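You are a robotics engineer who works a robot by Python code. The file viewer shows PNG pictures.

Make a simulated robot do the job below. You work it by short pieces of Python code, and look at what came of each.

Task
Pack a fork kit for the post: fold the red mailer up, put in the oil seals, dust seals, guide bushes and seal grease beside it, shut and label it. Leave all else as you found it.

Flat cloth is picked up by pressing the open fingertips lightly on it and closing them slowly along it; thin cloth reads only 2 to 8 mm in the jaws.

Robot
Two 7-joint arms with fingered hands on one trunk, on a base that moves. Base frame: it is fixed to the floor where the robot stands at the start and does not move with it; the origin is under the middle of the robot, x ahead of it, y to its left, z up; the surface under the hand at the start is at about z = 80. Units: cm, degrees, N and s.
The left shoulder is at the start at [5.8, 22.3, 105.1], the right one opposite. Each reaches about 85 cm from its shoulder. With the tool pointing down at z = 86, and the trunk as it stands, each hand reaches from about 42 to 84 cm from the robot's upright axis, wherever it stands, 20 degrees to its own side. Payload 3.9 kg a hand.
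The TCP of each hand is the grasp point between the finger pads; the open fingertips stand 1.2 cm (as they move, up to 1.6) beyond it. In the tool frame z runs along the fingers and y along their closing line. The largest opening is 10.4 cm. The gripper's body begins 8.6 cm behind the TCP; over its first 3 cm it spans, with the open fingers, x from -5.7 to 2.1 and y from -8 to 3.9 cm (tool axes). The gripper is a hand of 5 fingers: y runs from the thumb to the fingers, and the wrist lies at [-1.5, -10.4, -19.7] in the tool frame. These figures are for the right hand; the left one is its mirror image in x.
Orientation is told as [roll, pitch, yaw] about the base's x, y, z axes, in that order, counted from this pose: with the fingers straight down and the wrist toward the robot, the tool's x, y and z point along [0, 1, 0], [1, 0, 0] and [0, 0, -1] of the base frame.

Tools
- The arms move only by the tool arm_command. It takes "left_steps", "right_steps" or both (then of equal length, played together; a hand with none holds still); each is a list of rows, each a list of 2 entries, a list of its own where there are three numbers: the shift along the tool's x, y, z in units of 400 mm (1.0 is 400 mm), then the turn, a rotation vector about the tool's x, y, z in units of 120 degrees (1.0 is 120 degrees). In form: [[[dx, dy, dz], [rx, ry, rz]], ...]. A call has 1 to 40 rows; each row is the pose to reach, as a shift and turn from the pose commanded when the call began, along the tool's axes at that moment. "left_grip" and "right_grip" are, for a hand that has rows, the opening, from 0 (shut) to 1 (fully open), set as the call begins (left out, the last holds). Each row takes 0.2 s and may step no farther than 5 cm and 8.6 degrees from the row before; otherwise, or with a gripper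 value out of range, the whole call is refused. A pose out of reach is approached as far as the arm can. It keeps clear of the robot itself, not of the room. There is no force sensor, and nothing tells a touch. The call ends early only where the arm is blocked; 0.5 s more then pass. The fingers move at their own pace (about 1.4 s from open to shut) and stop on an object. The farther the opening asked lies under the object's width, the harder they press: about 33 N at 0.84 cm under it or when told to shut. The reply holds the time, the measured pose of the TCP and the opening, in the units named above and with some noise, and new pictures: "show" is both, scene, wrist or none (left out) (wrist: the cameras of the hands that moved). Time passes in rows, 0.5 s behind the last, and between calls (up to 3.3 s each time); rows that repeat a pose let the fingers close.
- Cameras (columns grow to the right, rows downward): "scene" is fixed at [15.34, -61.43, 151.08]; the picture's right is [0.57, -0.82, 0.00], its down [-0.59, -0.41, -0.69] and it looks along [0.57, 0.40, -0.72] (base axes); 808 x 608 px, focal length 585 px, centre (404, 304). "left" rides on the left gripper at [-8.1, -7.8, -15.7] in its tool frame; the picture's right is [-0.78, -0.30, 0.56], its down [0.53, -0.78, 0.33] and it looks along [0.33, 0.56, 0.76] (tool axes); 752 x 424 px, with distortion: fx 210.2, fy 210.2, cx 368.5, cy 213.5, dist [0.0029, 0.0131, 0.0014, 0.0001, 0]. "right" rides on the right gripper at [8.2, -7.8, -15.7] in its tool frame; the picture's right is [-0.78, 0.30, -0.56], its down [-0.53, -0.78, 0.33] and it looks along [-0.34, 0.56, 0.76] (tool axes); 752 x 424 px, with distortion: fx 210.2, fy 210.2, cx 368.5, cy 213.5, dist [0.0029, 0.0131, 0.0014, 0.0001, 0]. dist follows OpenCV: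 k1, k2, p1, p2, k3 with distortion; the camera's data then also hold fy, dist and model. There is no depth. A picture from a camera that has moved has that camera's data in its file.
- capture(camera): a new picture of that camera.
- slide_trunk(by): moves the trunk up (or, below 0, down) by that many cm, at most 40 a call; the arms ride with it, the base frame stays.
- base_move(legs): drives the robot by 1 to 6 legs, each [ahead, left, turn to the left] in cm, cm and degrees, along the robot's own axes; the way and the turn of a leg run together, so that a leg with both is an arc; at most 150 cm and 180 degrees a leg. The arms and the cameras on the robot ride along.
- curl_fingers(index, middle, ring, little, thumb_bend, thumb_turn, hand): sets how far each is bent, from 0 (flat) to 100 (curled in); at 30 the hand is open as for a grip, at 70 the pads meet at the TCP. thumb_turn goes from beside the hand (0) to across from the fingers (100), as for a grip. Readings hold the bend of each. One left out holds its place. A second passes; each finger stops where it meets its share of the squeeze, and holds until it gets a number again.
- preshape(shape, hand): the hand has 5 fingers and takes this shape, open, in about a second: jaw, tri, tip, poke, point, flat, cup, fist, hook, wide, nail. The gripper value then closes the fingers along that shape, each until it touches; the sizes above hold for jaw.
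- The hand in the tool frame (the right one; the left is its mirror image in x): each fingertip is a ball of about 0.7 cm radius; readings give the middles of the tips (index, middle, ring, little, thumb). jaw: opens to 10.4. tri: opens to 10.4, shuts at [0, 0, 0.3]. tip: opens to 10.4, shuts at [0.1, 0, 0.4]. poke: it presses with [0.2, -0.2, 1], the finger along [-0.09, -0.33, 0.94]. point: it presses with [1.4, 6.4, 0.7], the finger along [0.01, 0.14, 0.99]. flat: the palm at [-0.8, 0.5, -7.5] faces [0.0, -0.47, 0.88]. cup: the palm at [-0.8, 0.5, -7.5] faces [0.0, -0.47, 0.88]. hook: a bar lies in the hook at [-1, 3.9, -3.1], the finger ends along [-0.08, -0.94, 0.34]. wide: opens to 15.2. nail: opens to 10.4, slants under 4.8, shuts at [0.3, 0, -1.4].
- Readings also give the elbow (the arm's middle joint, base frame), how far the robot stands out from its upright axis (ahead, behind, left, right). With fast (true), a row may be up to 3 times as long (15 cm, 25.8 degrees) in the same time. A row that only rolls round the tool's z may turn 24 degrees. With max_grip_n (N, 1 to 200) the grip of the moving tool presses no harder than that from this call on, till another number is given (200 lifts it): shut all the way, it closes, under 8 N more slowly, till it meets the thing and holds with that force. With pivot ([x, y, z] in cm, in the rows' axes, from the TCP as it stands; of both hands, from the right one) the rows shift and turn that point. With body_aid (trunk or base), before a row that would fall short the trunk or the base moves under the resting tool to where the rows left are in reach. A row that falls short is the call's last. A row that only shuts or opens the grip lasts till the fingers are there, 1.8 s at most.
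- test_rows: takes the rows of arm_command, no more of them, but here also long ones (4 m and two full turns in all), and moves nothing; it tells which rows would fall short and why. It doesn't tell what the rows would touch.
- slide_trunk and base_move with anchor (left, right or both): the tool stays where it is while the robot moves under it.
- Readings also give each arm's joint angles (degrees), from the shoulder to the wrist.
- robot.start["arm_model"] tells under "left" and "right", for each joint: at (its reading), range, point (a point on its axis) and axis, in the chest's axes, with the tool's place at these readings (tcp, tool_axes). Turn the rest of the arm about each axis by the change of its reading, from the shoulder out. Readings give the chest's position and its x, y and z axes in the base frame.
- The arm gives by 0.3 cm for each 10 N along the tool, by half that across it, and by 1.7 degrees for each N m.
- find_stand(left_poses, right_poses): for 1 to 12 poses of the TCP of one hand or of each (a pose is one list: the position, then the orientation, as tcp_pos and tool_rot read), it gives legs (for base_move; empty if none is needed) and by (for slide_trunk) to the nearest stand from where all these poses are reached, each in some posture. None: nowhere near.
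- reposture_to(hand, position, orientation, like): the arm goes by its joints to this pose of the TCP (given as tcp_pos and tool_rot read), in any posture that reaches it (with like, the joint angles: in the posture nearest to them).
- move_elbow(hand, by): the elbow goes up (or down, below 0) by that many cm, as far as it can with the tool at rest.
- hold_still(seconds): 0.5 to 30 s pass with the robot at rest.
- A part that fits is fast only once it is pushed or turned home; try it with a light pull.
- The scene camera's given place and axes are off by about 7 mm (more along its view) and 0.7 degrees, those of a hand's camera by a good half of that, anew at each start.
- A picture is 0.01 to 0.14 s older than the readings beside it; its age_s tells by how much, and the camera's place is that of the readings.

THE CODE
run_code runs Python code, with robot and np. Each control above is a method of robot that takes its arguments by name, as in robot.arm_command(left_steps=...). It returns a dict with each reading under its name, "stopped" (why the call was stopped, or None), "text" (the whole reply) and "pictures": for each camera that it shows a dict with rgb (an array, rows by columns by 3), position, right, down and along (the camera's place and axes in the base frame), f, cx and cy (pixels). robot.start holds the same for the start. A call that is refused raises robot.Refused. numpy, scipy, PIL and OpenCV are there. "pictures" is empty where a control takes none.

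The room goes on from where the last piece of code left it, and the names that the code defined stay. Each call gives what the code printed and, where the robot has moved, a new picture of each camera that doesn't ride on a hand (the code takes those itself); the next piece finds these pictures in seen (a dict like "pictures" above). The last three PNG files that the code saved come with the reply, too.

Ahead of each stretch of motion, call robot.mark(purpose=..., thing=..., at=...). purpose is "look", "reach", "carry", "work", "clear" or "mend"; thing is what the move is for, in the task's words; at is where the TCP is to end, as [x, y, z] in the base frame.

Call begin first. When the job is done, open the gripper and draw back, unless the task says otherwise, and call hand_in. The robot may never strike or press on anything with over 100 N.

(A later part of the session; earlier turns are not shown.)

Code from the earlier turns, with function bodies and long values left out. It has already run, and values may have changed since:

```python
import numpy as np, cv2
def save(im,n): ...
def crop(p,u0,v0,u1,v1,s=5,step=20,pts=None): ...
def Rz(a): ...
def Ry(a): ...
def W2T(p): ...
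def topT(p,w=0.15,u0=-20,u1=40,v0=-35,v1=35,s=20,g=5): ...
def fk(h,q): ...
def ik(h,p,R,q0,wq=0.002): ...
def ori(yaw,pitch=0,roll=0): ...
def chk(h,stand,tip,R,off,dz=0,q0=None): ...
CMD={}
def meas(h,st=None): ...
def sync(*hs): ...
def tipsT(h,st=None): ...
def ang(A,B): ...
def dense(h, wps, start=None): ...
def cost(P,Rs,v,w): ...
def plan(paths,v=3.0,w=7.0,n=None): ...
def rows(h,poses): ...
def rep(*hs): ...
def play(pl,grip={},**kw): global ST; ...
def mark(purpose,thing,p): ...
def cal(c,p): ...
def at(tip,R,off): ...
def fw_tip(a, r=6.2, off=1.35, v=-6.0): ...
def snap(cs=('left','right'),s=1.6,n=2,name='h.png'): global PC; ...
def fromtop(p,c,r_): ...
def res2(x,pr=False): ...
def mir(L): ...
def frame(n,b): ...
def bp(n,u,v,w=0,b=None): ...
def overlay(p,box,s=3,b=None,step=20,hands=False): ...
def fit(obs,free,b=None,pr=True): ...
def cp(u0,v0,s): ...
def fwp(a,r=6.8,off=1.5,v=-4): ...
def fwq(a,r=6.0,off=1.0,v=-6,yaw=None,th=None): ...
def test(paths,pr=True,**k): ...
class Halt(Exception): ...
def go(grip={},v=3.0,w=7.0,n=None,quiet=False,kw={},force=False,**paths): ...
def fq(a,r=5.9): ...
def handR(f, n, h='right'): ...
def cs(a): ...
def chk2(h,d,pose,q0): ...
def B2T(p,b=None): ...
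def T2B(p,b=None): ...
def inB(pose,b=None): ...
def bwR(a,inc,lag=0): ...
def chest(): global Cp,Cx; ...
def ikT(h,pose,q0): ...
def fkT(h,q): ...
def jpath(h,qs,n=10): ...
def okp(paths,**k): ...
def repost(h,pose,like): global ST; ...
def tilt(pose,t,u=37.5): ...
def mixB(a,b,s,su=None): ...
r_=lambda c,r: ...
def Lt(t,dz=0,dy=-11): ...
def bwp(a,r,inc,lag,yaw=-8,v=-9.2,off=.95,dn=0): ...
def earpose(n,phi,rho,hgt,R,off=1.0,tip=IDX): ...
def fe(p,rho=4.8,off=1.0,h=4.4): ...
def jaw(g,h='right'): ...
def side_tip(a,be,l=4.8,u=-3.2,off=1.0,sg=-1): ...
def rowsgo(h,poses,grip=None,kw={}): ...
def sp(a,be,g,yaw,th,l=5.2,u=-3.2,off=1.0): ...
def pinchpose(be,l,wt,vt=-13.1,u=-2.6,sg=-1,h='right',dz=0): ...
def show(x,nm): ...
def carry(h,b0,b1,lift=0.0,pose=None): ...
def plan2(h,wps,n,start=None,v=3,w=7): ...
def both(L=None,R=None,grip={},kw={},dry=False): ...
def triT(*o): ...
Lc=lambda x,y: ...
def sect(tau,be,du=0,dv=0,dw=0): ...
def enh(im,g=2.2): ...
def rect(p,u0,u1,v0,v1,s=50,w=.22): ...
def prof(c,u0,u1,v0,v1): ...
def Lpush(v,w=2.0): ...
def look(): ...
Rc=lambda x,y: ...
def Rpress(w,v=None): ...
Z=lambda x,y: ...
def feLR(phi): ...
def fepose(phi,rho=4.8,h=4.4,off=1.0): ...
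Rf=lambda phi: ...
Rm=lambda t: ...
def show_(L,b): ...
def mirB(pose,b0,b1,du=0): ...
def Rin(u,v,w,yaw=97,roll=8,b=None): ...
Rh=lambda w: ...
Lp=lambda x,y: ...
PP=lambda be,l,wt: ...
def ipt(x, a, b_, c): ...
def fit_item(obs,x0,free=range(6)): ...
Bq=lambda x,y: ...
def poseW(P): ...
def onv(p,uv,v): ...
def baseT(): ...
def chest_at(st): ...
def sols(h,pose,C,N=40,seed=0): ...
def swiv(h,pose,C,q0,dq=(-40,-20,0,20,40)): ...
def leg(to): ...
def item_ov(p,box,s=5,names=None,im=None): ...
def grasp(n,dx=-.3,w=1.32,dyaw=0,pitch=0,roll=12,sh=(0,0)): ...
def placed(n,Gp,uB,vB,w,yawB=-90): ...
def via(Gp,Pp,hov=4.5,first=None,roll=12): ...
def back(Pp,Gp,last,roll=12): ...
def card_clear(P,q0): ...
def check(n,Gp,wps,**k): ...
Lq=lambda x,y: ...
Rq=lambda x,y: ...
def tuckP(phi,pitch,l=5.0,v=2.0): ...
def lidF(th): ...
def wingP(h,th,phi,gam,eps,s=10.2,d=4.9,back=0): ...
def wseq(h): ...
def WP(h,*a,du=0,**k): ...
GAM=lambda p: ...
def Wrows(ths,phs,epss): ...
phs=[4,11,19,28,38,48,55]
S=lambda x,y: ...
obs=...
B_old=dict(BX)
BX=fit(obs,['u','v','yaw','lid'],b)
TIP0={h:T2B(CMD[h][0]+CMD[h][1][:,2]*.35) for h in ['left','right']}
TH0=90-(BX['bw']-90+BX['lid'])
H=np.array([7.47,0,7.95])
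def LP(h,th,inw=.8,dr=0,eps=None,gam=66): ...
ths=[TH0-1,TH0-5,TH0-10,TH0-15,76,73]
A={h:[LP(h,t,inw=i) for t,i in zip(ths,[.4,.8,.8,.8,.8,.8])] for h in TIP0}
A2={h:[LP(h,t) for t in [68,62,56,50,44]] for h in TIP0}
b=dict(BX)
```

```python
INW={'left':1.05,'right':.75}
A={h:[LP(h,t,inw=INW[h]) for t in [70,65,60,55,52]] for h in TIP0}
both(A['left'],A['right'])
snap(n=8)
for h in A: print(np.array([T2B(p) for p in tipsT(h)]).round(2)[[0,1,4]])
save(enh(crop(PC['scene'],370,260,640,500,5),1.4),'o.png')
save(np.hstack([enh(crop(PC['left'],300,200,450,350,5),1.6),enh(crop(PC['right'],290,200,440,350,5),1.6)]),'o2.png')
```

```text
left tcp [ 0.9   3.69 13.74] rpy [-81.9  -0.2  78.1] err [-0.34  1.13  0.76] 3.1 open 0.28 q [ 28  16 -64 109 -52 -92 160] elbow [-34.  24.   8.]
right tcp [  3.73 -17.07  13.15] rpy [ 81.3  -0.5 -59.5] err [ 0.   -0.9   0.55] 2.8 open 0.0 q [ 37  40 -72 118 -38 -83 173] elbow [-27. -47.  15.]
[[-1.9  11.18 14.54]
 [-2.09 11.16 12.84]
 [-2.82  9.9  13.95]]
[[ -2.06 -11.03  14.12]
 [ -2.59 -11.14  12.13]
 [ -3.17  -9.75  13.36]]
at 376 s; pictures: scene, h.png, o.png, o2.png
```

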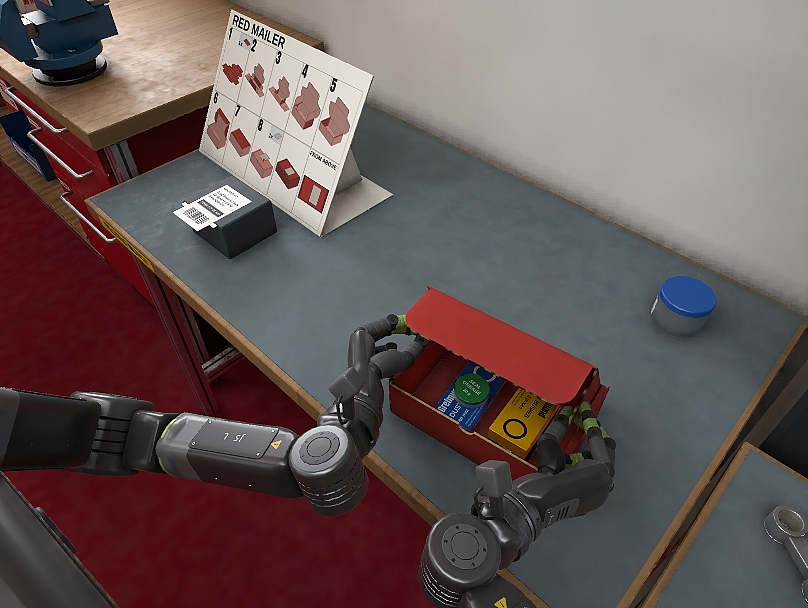

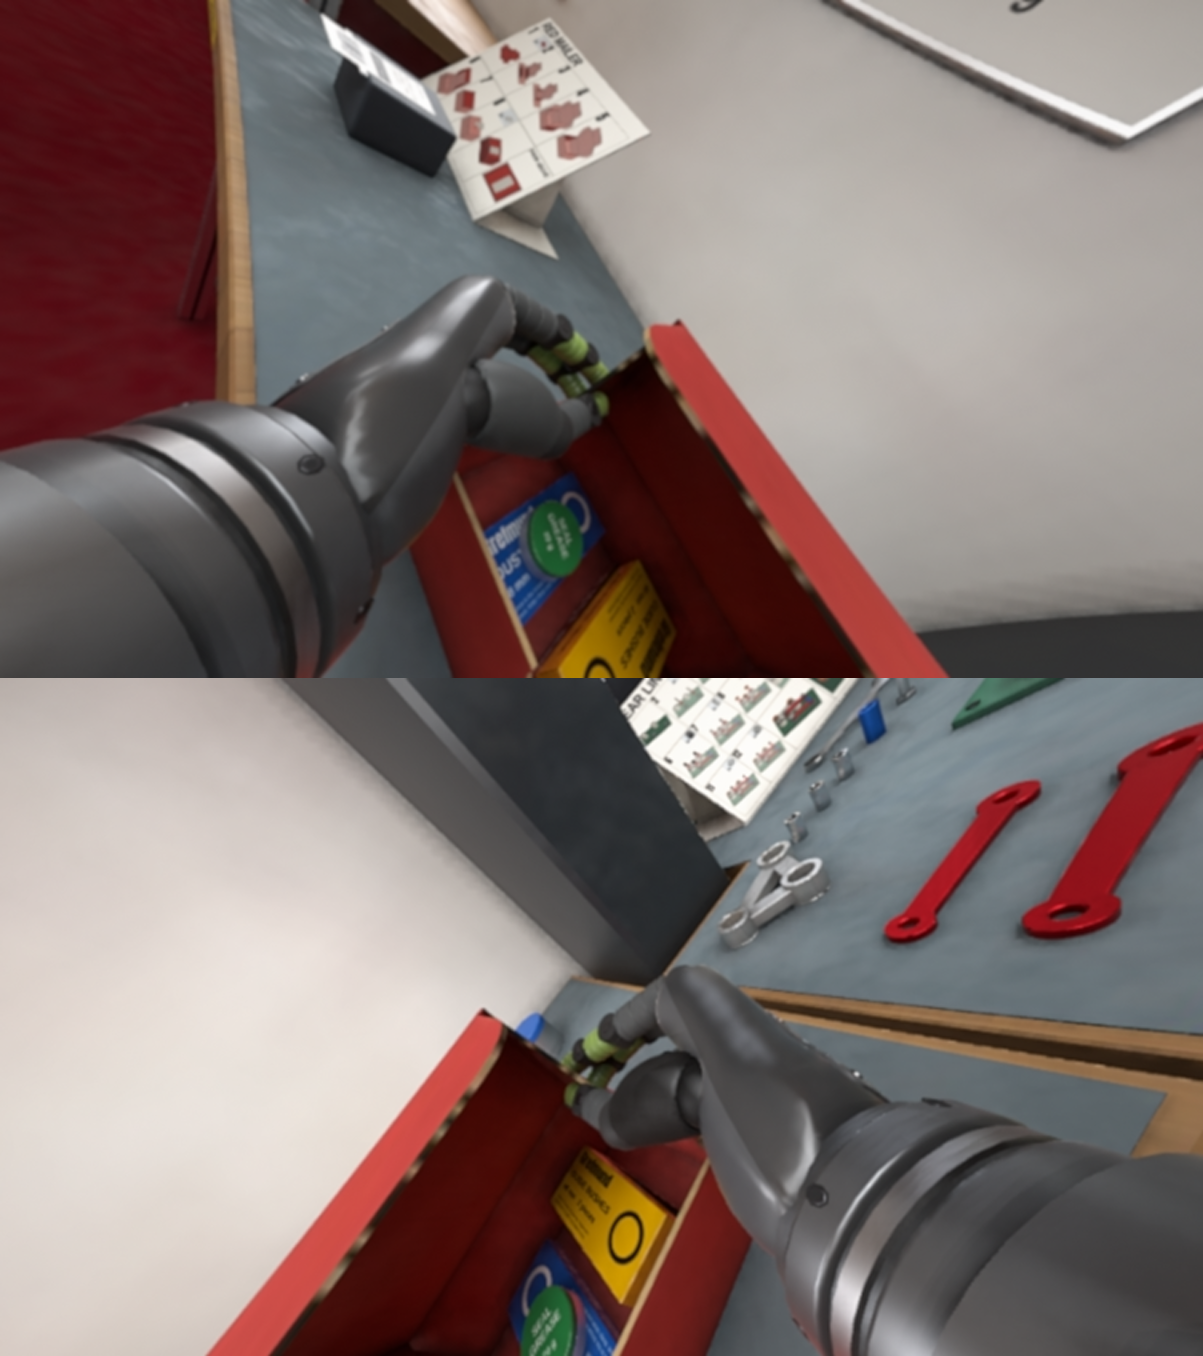

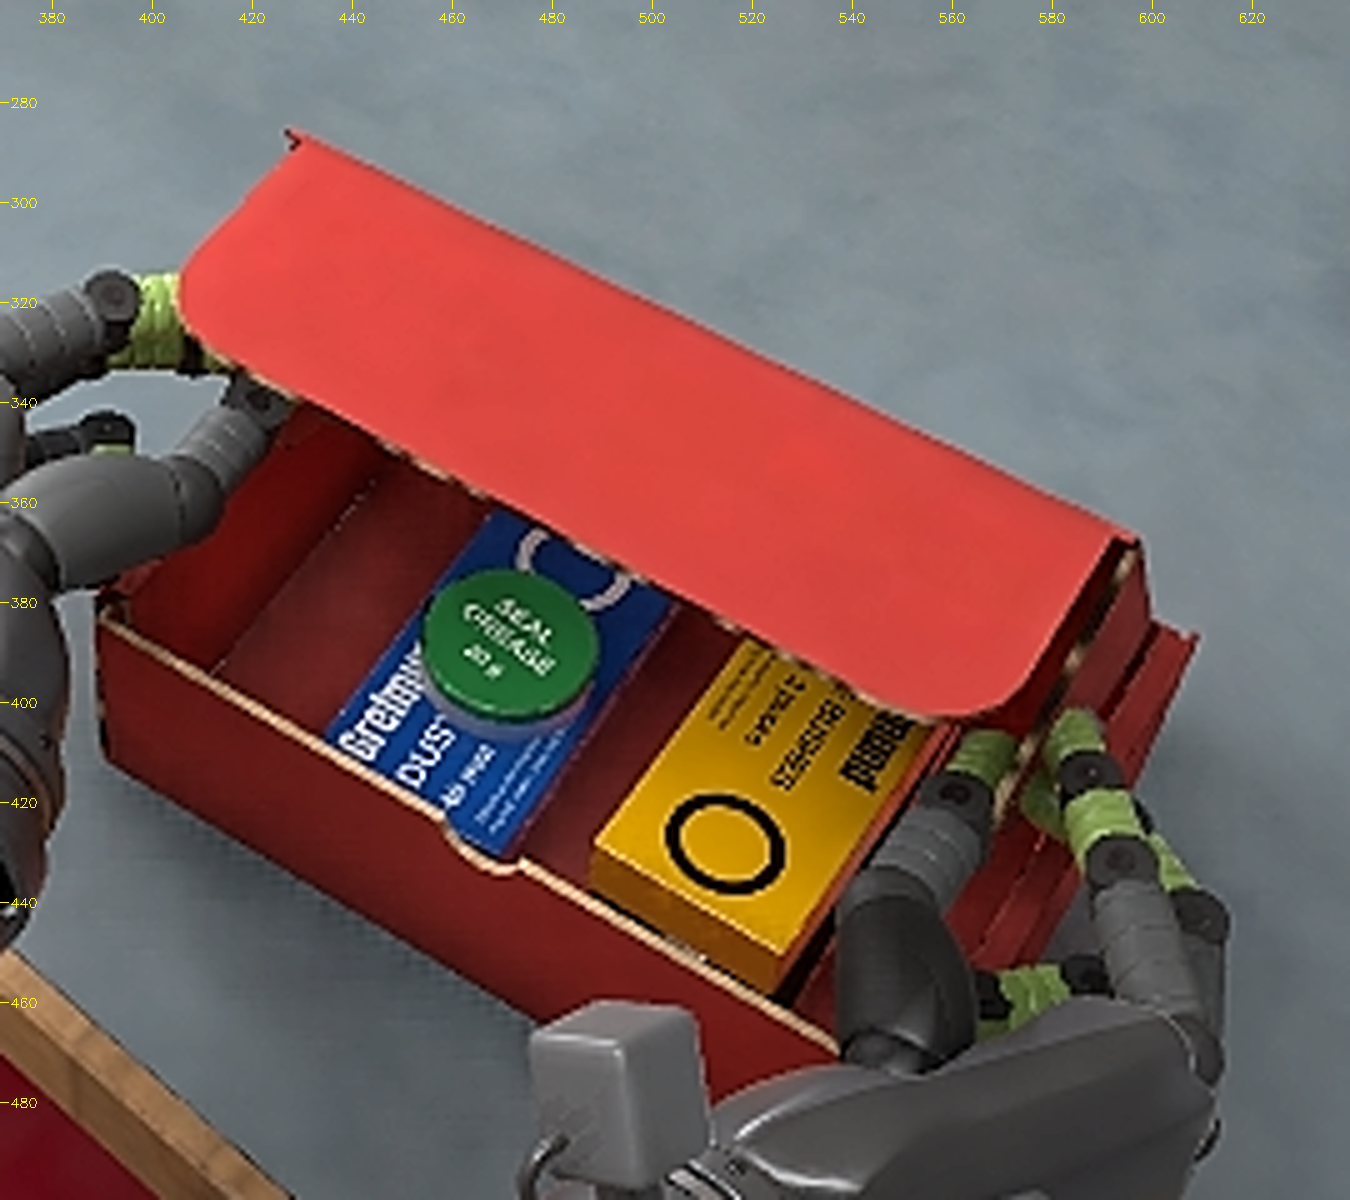

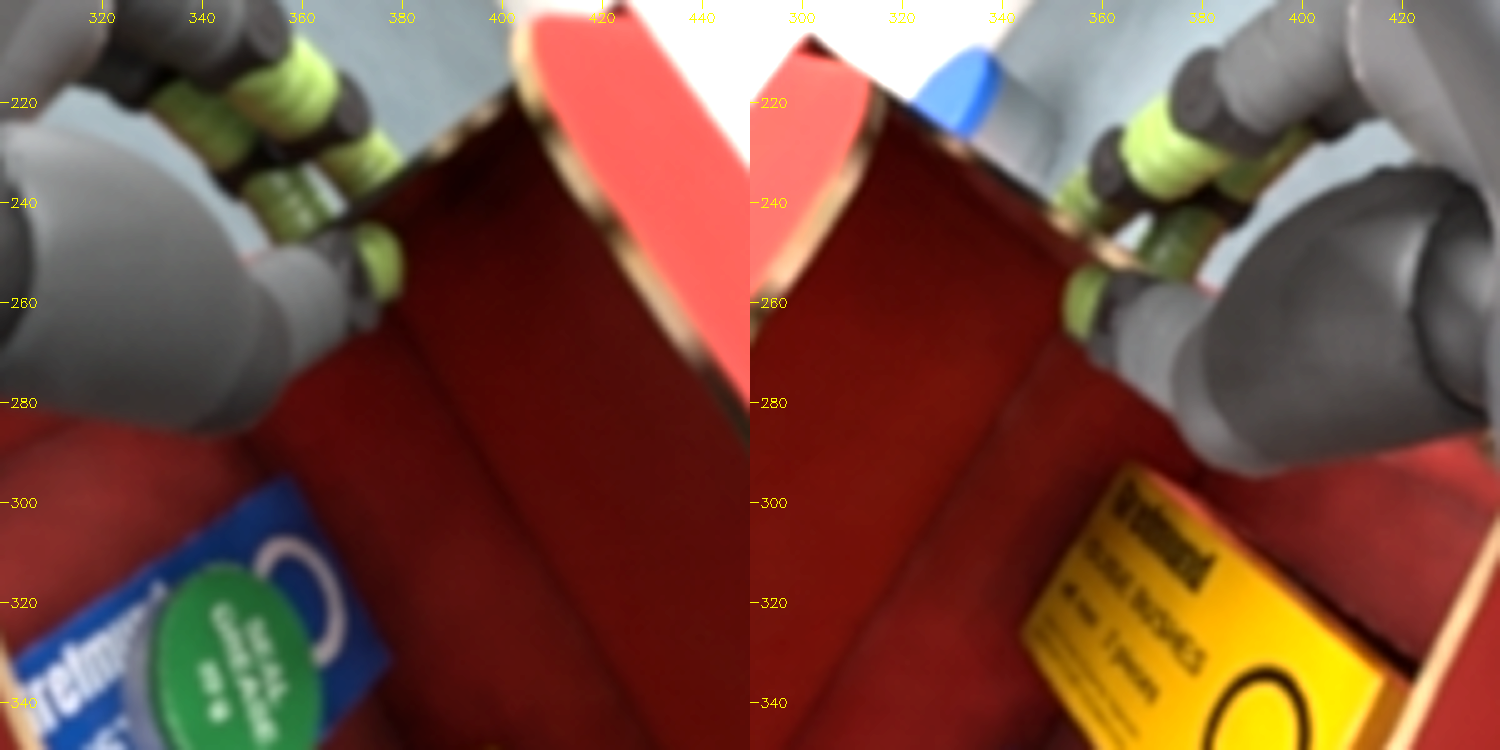

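```python
A={h:[LP(h,t,inw=INW[h]+(-.5-INW[h])*k,eps=e) for t,k,e in [(49,0,9),(46,.15,10.5),(45,.6,12),(45,1,12)]] for h in TIP0}
both(A['left'],A['right'])
snap(n=8)
for h in A: print(np.array([T2B(p) for p in tipsT(h)]).round(2))
save(enh(crop(PC['scene'],370,260,640,500,5),1.4),'o.png')
```

```text
left tcp [ 0.11  4.44 12.54] rpy [-78.8   0.1  76.4] err [-0.36  0.42  0.77] 1.4 open 0.16 q [ 27  18 -63 112 -50 -91 158] elbow [-35.  25.   8.]
right tcp [  3.27 -17.65  11.89] rpy [ 78.9  -0.5 -58.4] err [-0.17 -0.17  0.54] 1.9 open 0.0 q [ 31  40 -65 118 -39 -78 168] elbow [-30. -47.  14.]
[[ -2.59  11.77  13.16]
 [ -2.86  11.91  11.49]
 [-10.01  13.55  11.37]
 [-10.72  13.65  10.29]
 [ -3.47  10.7   12.55]]
[[ -2.71 -11.48  12.78]
 [ -3.17 -11.65  10.86]
 [-10.14 -13.43  10.68]
 [-10.79 -13.6    9.59]
 [ -3.69 -10.37  11.93]]
at 377 s; pictures: scene, h.png, o.png
```

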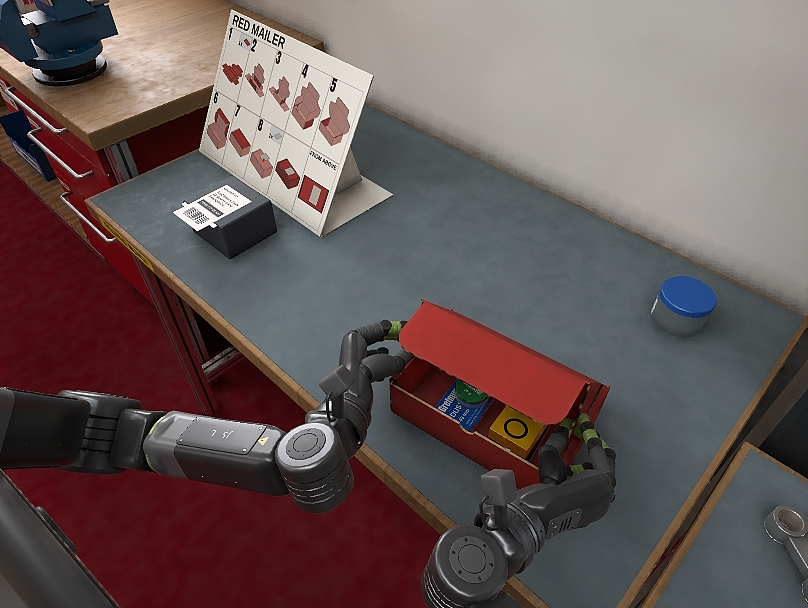

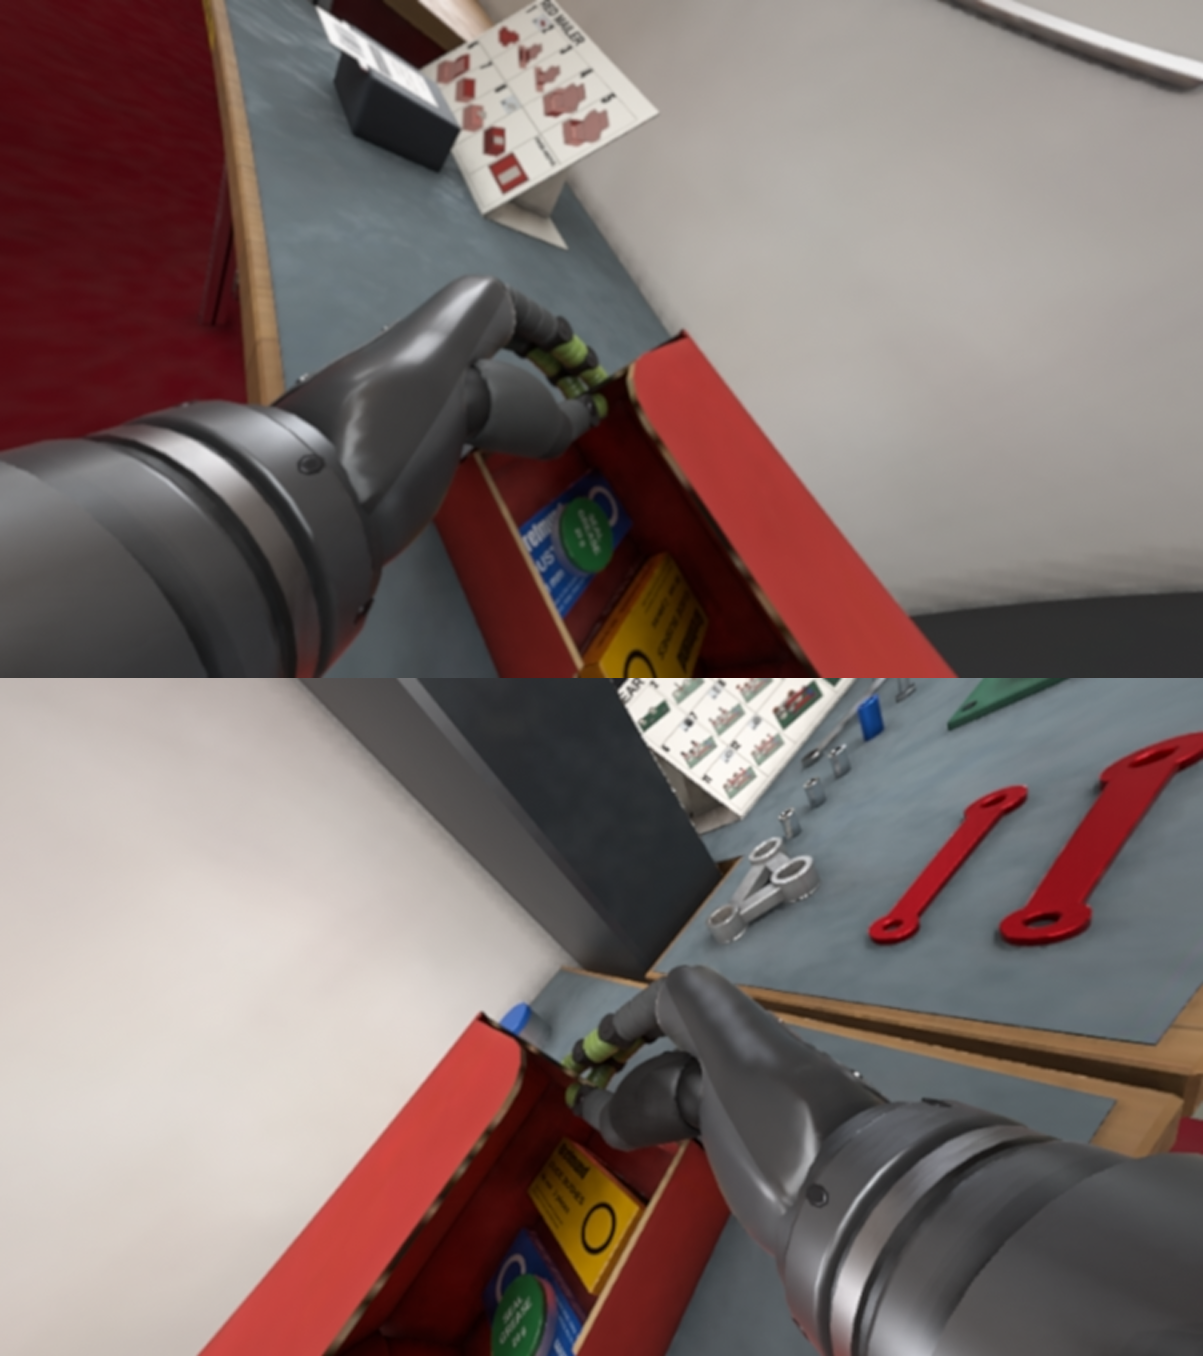

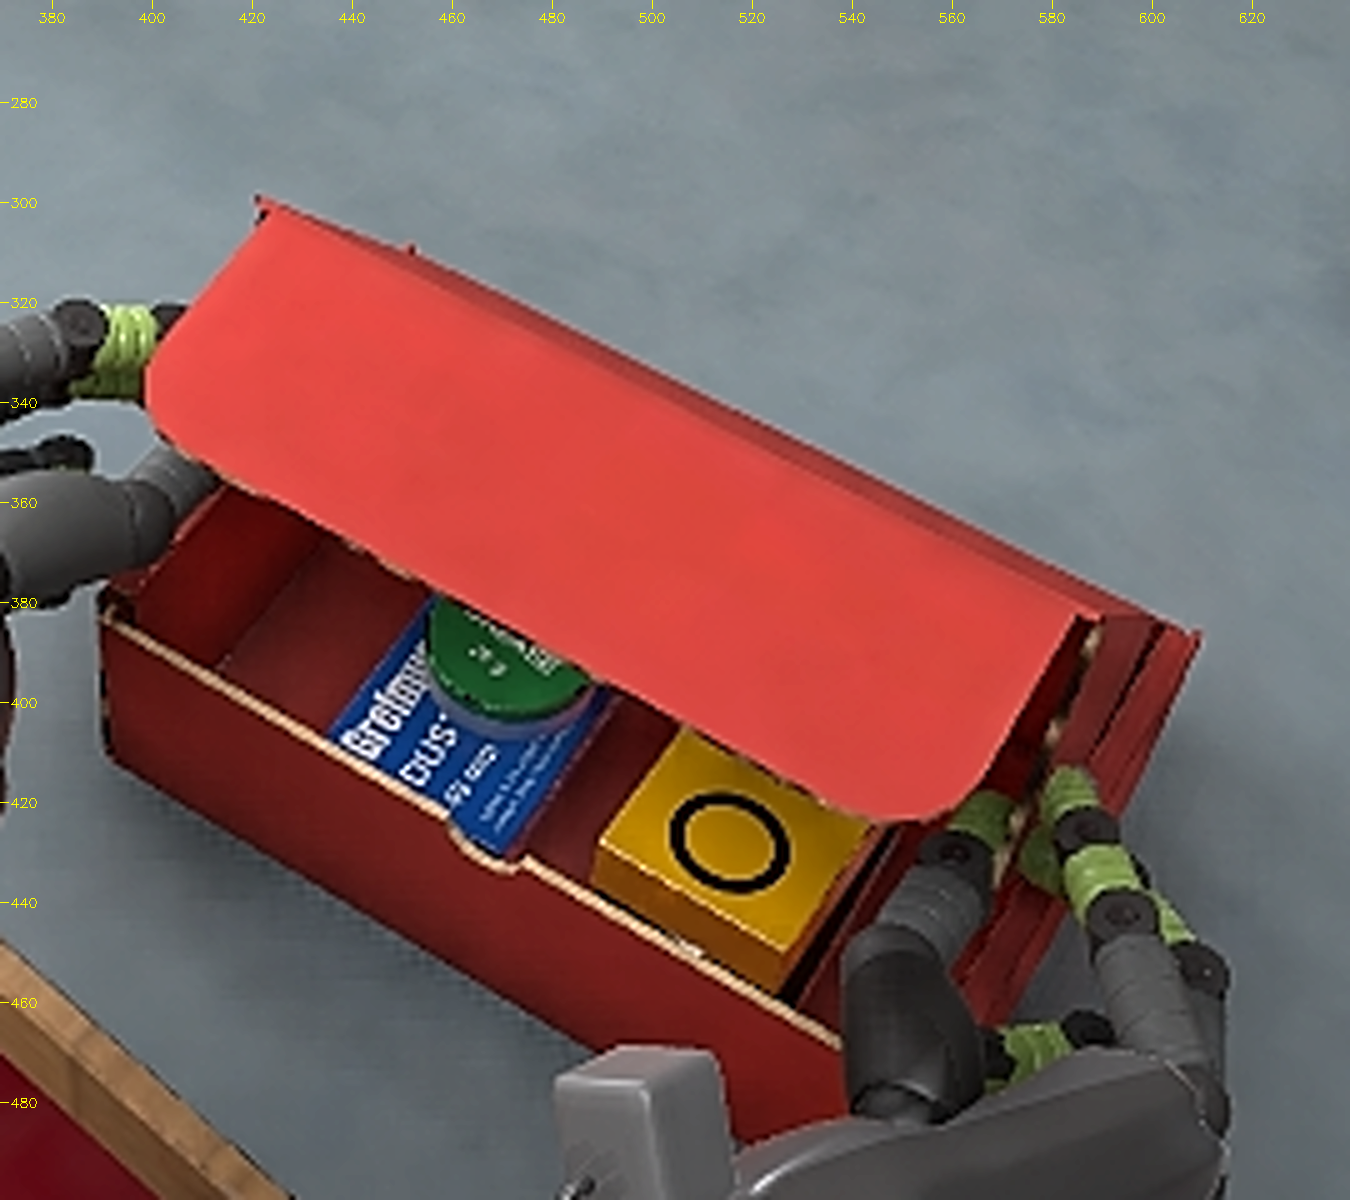

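```python
S=lambda x,y:(370+x/5-.5,260+y/5-.5)
obs=[('scene','fw',-15.42,11.6,S(103,612)),('scene','oL',-7.85,11.95,S(105,757)),('scene','lid',30.25,-10.95,S(1100,620)),('scene','lid',30.25,10.95,S(256,199)),('scene','oR',7.8,-19.8,S(1200,634)),('scene','fw',-15.42,-1.2,S(522,862)),('scene','fw',-15.42,1.2,S(448,818)),('scene','tuck',37.25,-8.2,S(862,808)),('scene','tuck',37.25,8.2,S(185,455))]
b=dict(BX);b.update(wiL=90,wiR=90,lid=42)
BX=fit(obs,['u','v','yaw','lid','tuck'],b)
save(np.hstack([overlay(PC['scene'],(370,260,640,500),3),overlay(PC['right'],(150,184,450,424),3)]),'o.png')
def corner(th,tau,a,l):
    Hh,es,en=lidF(th);t=np.radians(tau);C=Hh+14.85*es
    F=C-a*es-.85*en;T=C+l*(np.cos(t)*es+np.sin(t)*en)+.85*(np.sin(t)*es-np.cos(t)*en)
    return F,T,C+6.95*(np.cos(t)*es+np.sin(t)*en)
def CP(th,tau,a,g=.5,v=0,du=0):
    J=jaw(g);D=J[0][1]-J[2][1]
    from scipy.optimize import brentq
    l=brentq(lambda l:np.linalg.norm(np.subtract(*corner(th,tau,a,l)[:2]))-D,1,8)
    F,T,tip=corner(th,tau,a,l);d=F-T;pitch=-np.degrees(np.arctan2(d[2],d[0]))
    return inB(at(T+[du,v,0],ori(0,pitch),J[2])),l,pitch,tip,T
for x in [(48,53,2.4),(42,62,2.5),(37,75,2.7),(33,90,3),(31,103,3.4),(26,103,3.5),(21,101,3.6),(17,99,3.6)]:
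    P,l,pi,tip,T=CP(*x);print(x,round(l,1),round(pi),'tuck tip',tip.round(1),'thumb',T.round(1))
```

```text
{'u': 5.1, 'v': -6.3, 'yaw': 8.1, 'lid': 40.4, 'tuck': 57.4} res [ 0.1  1.1  1.1  0.4 -0.1  0.3  1.2  0.2 -0.7 -1.2  0.3  0.5 -1.6 -0.5 -5.9 -0.1  1.4 -0.2]
(48, 53, 2.4) 4.1 15 tuck tip [-9.4  0.  18.4] thumb [-6.6  0.  19.5]
(42, 62, 2.5) 4.1 4 tuck tip [-10.1   0.   15.5] thumb [-7.8  0.  17.3]
(37, 75, 2.7) 4.3 -9 tuck tip [-9.9  0.  12.6] thumb [-8.3  0.  14.9]
(33, 90, 3) 4.5 -21 tuck tip [-8.8  0.  10.2] thumb [-8.2  0.  12.7]
(31, 103, 3.4) 4.9 -31 tuck tip [-7.4  0.   9. ] thumb [-7.6  0.  11.2]
(26, 103, 3.5) 4.9 -35 tuck tip [-7.4  0.   7.7] thumb [-7.8  0.   9.9]
(21, 101, 3.6) 4.7 -37 tuck tip [-7.6  0.   6.4] thumb [-8.   0.   8.8]
(17, 99, 3.6) 4.5 -39 tuck tip [-7.7  0.   5.4] thumb [-8.2  0.   7.9]
at 377 s; pictures: o.png
```

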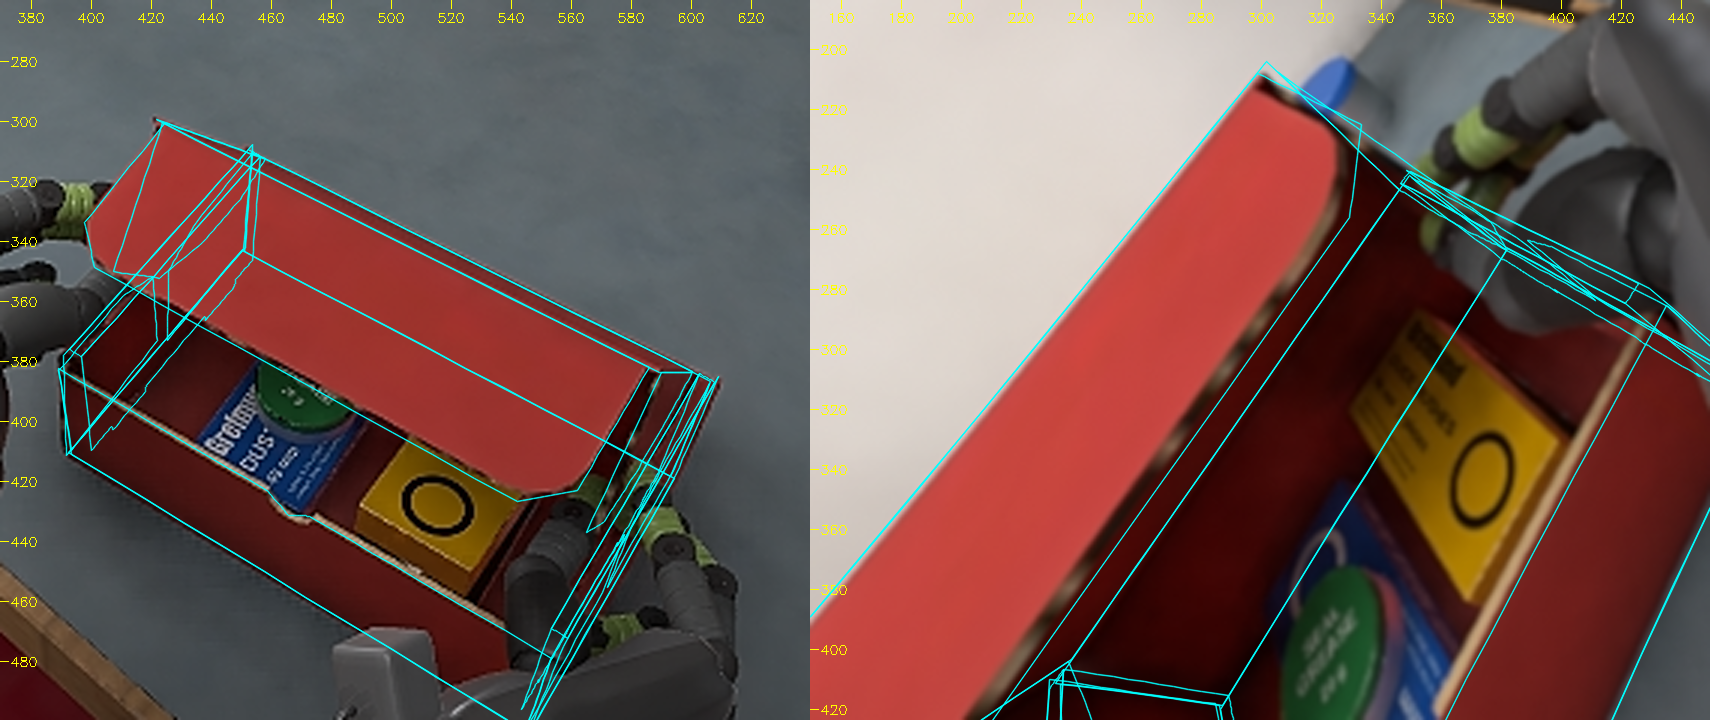

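```python
OR=Rz(BX['yaw'])@np.array([-.3,0,.2])
def CPo(*a,up=0,**k):
    P=CP(*a,**k)[0];return P[0]+OR-P[1][:,2]*up,P[1]
p,R=CMD['right'];eu=Rz(BX['yaw'])[:,0]
r0=[(p+[0,0,.6],R),(p+[0,0,.7]-.6*eu,R)]
land=CPo(48,53,2.4,up=.35)
Rw=[(p+[0,0,1]-5*eu,R),inB((np.array([-9.8,-17,15.]),ori(-56,0,68))),inB((np.array([-7.5,-16,23.]),ori(-32,3,42))),inB((np.array([-3.5,-5,24.]),ori(-5,13,7))),CPo(48,53,2.4,up=2.5),land]
RA=r0+plan2('right',Rw,19,start=r0[-1])
roll=[CPo(*x) for x in [(45,57,2.4),(42,62,2.5),(39.5,68,2.6),(37,75,2.7),(35,82,2.85),(33,90,3),(32,97,3.2),(31,103,3.4),(26,103,3.5),(21,101,3.6)]]
both(None,RA+roll,dry=True)
mark('reach','tuck flap',land[0])
both(None,RA,grip={'right':.5},kw=dict(max_grip_n=200))
snap(n=6)
print(np.array([T2B(p) for p in tipsT('right')]).round(2));print(corner(48,53,2.4,4.1))
save(overlay(PC['scene'],(370,260,640,500),4),'o.png')
```

```text
31 rows ok
right tcp [ 1.59 -6.61 19.22] rpy [-0.1 15.   7.9] err [-0.07  0.16 -0.17] 0.2 open 5.17 q [ 83  21 -70  93  61 -98  62] elbow [-13. -36.  32.]
[[-0.45  1.04 18.01]
 [-0.44 -0.68 18.  ]
 [-2.8  -2.32 24.8 ]
 [-2.7  -3.4  25.43]
 [-6.94  0.17 19.84]]
(array([-0.23,  0.  , 17.77]), array([-6.63,  0.  , 19.48]), array([-9.39,  0.  , 18.38]))
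at 382 s; pictures: scene, h.png, o.png
```

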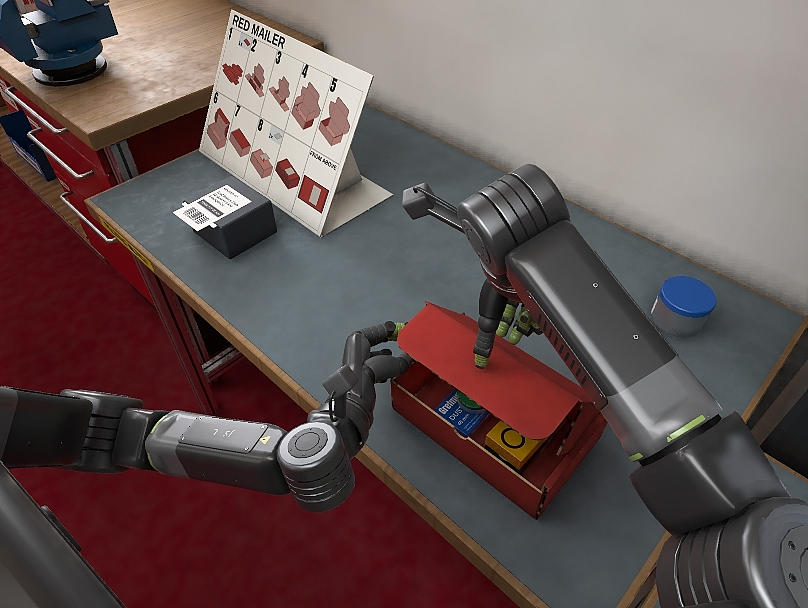

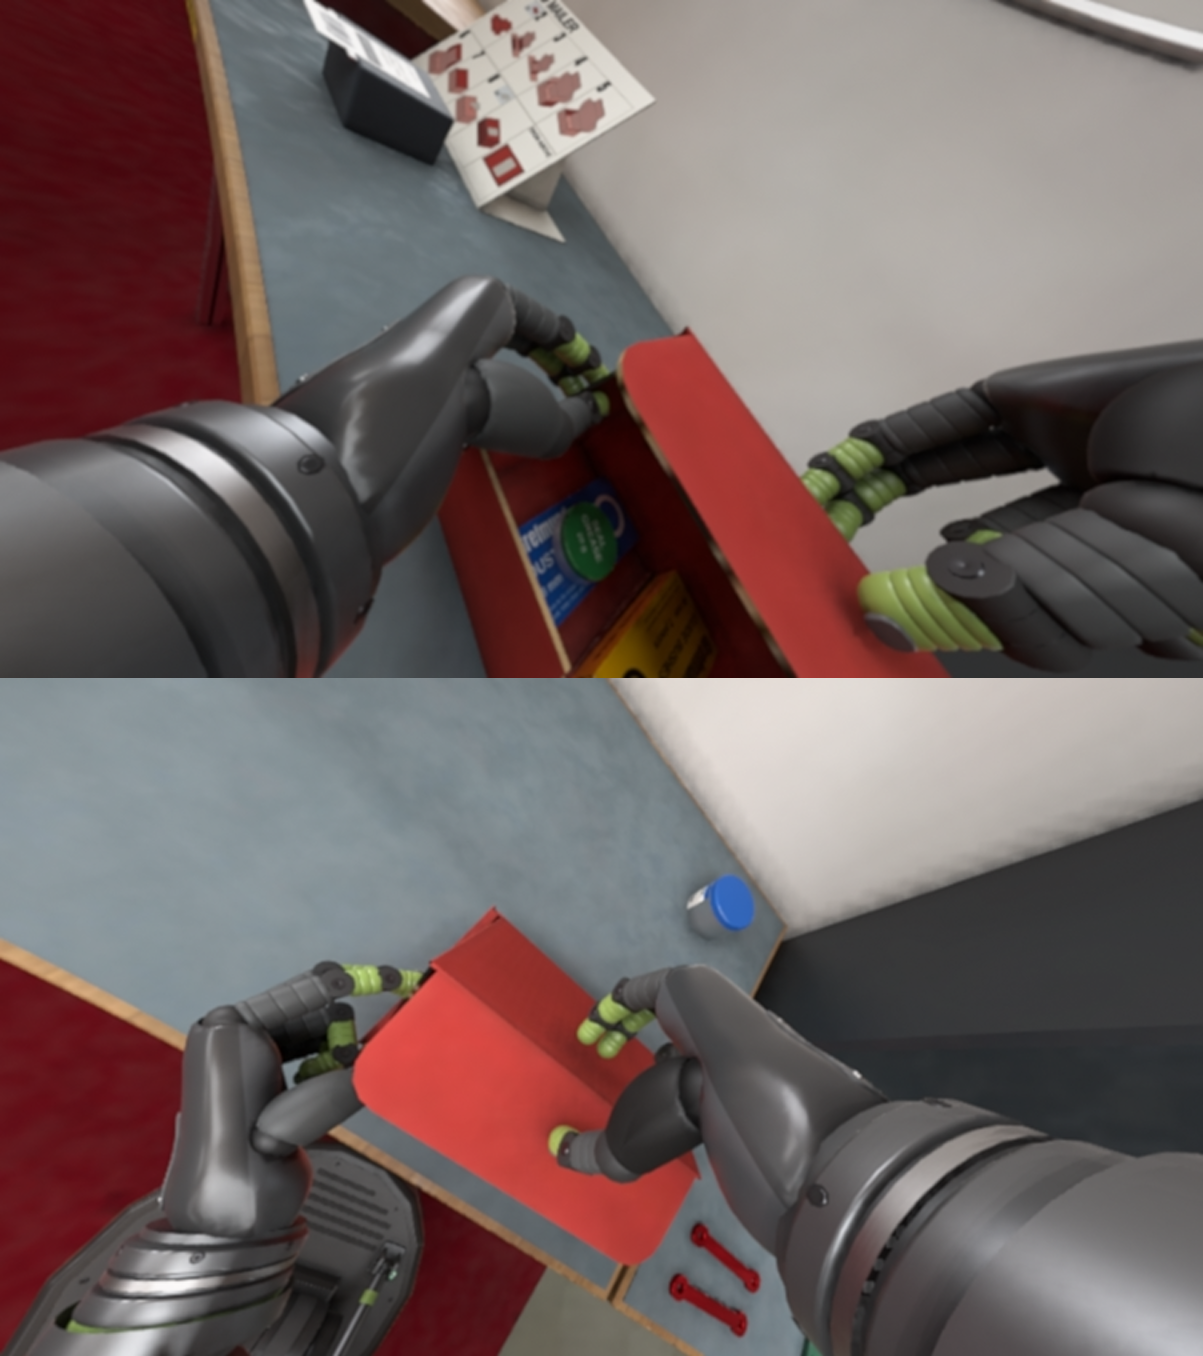

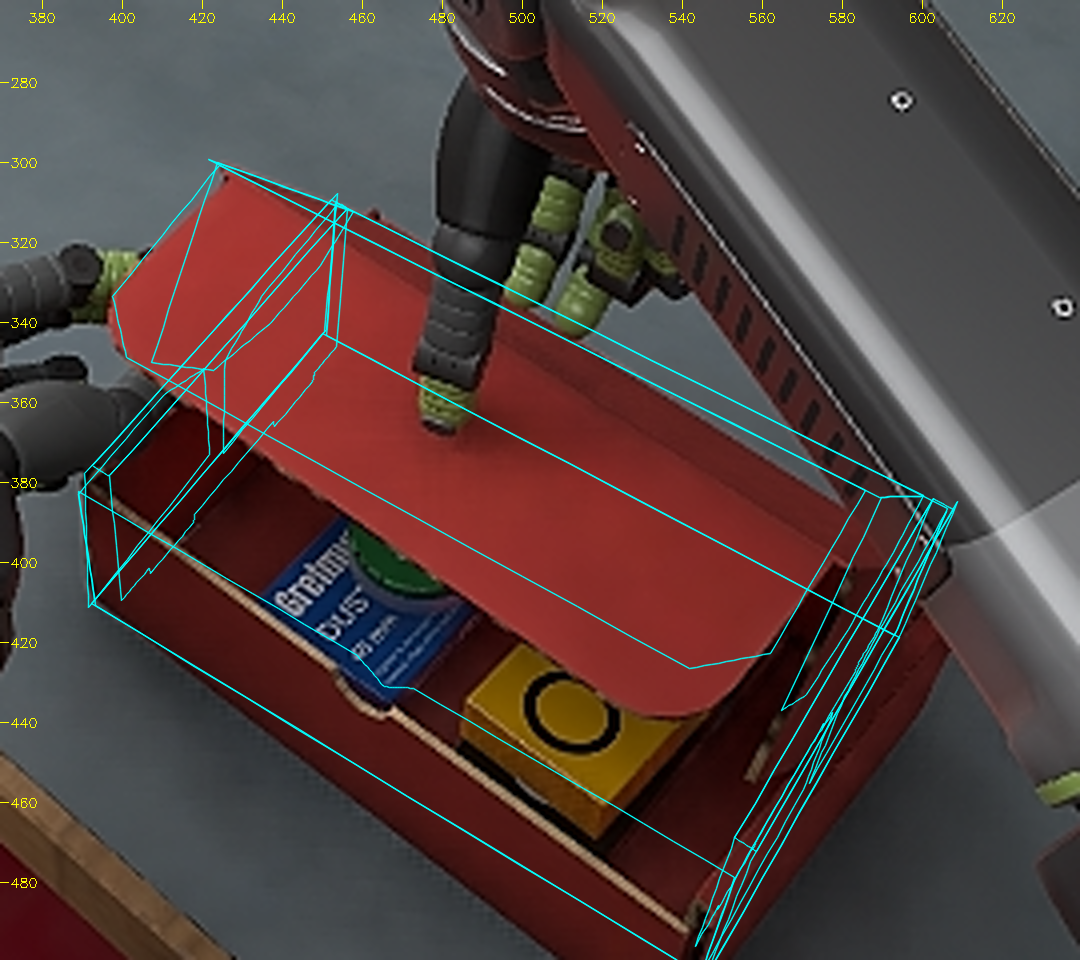

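```python
snap((),n=8)
save(enh(crop(PC['scene'],370,280,630,530,5),1.5),'o.png')
save(crop(PC['right'],200,125,460,380,4),'o2.png')
rep('left');print(np.array([T2B(p) for p in tipsT('left')]).round(2))
```

```text
left tcp [ 0.47  3.98 11.95] rpy [-78.    0.1  75.4] err [-0.01 -0.04  0.18] 0.2 open 0.02 q [ 27  18 -63 112 -49 -90 158] elbow [-35.  25.   8.]
[[ -2.3   11.34  12.82]
 [ -2.72  11.41  11.17]
 [ -9.77  13.16  10.88]
 [-10.5   13.26   9.8 ]
 [ -3.18  10.29  12.08]]
at 382 s; pictures: o.png, o2.png
```

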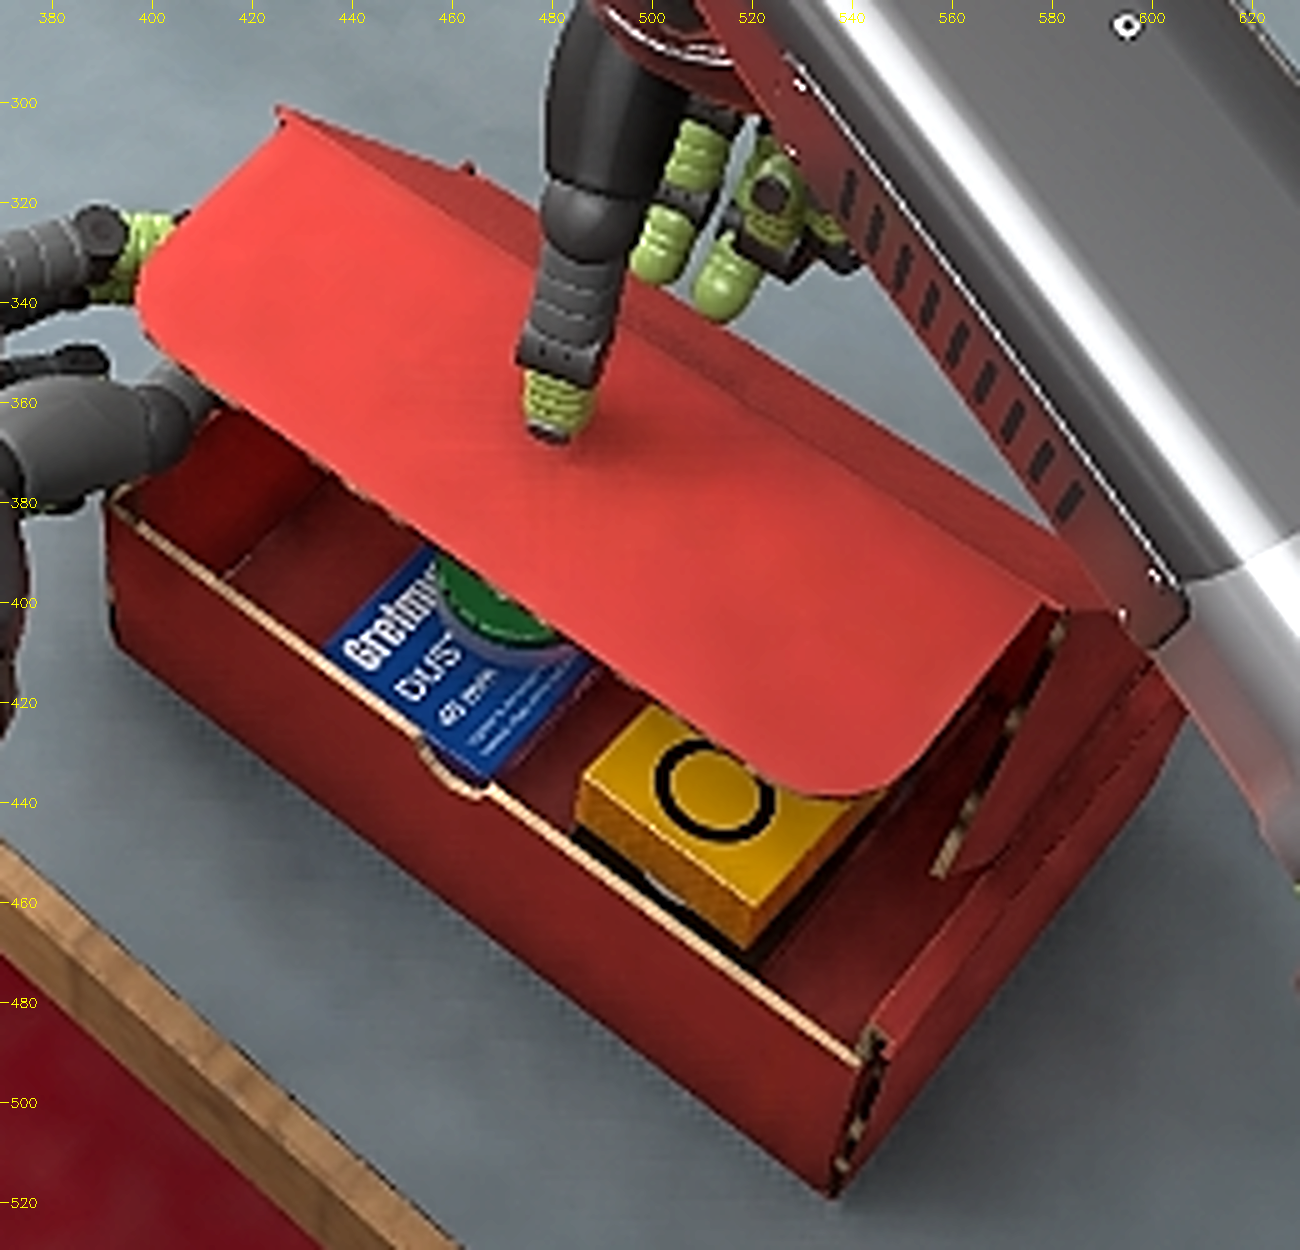

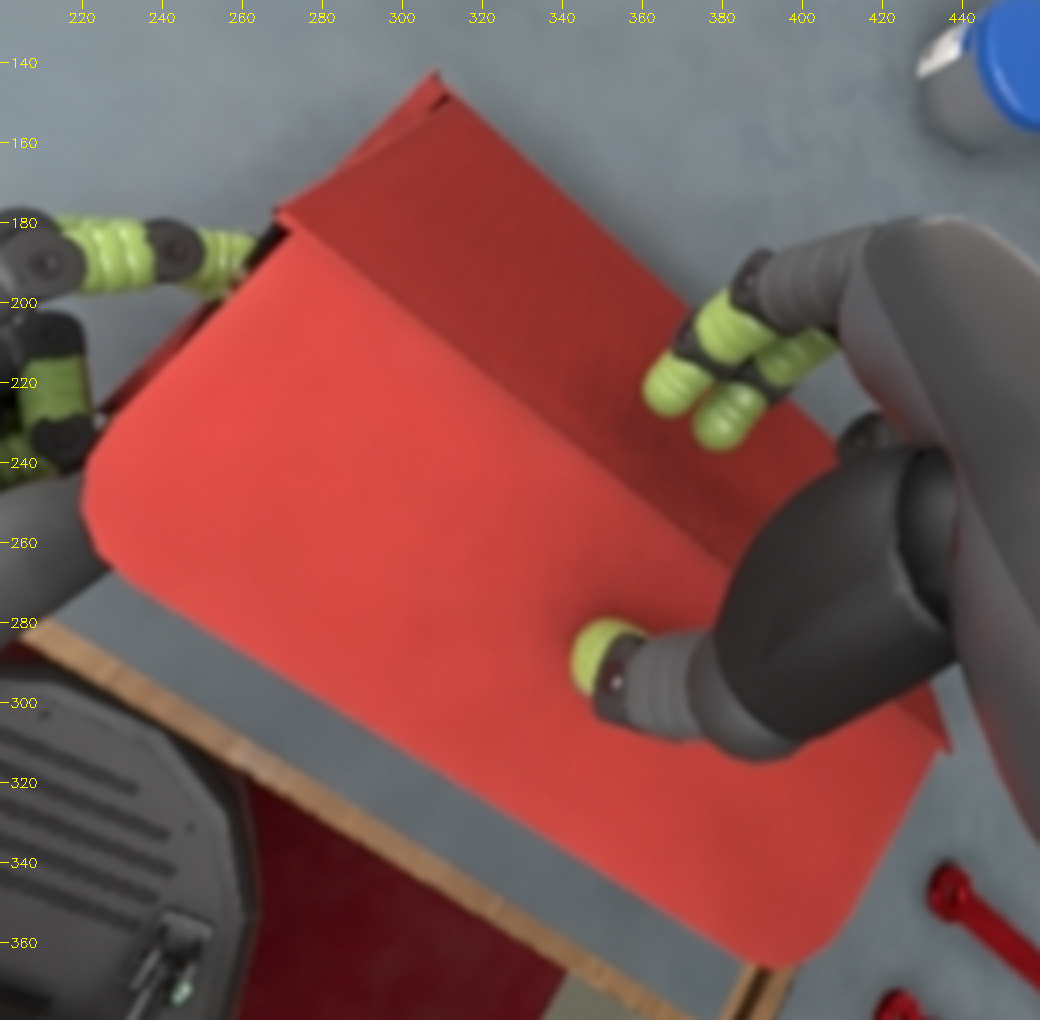

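```python
S=lambda x,y:(370+x/5-.5,280+y/5-.5);Rq=lambda x,y:(200+x/4-.5,125+y/4-.5)
obs=[('scene','fw',-15.42,11.6,S(110,503)),('scene','oL',-7.85,11.95,S(112,640)),('scene','lid',30.25,-10.95,S(1066,611)),('scene','lid',30.25,10.95,S(278,105)),('scene','oL',7.8,19.8,S(468,162)),('scene','fw',-15.42,-1.2,S(492,787)),('scene','fw',-15.42,1.2,S(420,737)),('scene','fw',-15.42,-11.5,S(860,1060)),('scene','oR',-7.85,-11.95,S(836,1196)),('scene','wiR',27.25,-17.75,S(938,876))]
b=fit(obs,['u','v','yaw','lid','fw'],BX)
obsR=[('right','lid',30.25,10.95,Rq(275,212)),('right','lid',30.25,-10.95,Rq(952,752)),('right','oL',7.8,19.8,Rq(436,72)),('right','lid',15.45,10.95,Rq(450,96))]
bR=fit(obsR,['u','v','yaw'],b)
b2=fit(obs+obsR,['u','v','yaw','lid','fw','pitch','roll','w'],b)
```

```text
{'u': 4.2, 'v': -7.1, 'yaw': 1.9, 'lid': 41.5, 'fw': 84.7} res [-0.3  0.6  0.8  2.1  0.6 -0.   0.1  2.   1.1 -0.   0.7  0.6 -0.3 -0.8 -0.6 -1.  -1.   0.1 -0.7 -1.6]
{'u': 4.2, 'v': -7.0, 'yaw': 1.7} res [-1.2  0.6  0.  -0.3  0.8 -0.8  1.3  0.1]
{'u': 4.3, 'v': -6.9, 'yaw': 1.9, 'lid': 39.9, 'fw': 86.4, 'pitch': -1.2, 'roll': 0.5, 'w': -0.2} res [-0.1  0.4  0.2  1.9  0.4 -0.1 -0.   1.1 -0.  -0.6  0.6  0.5 -0.4 -0.8 -1.3 -1.1 -2.4 -0.1 -1.5 -1.9  0.4  1.8  0.6 -0.4  0.4 -0.3  0.9  0.5]
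at 382 s; pictures: none, as the robot has not moved
```

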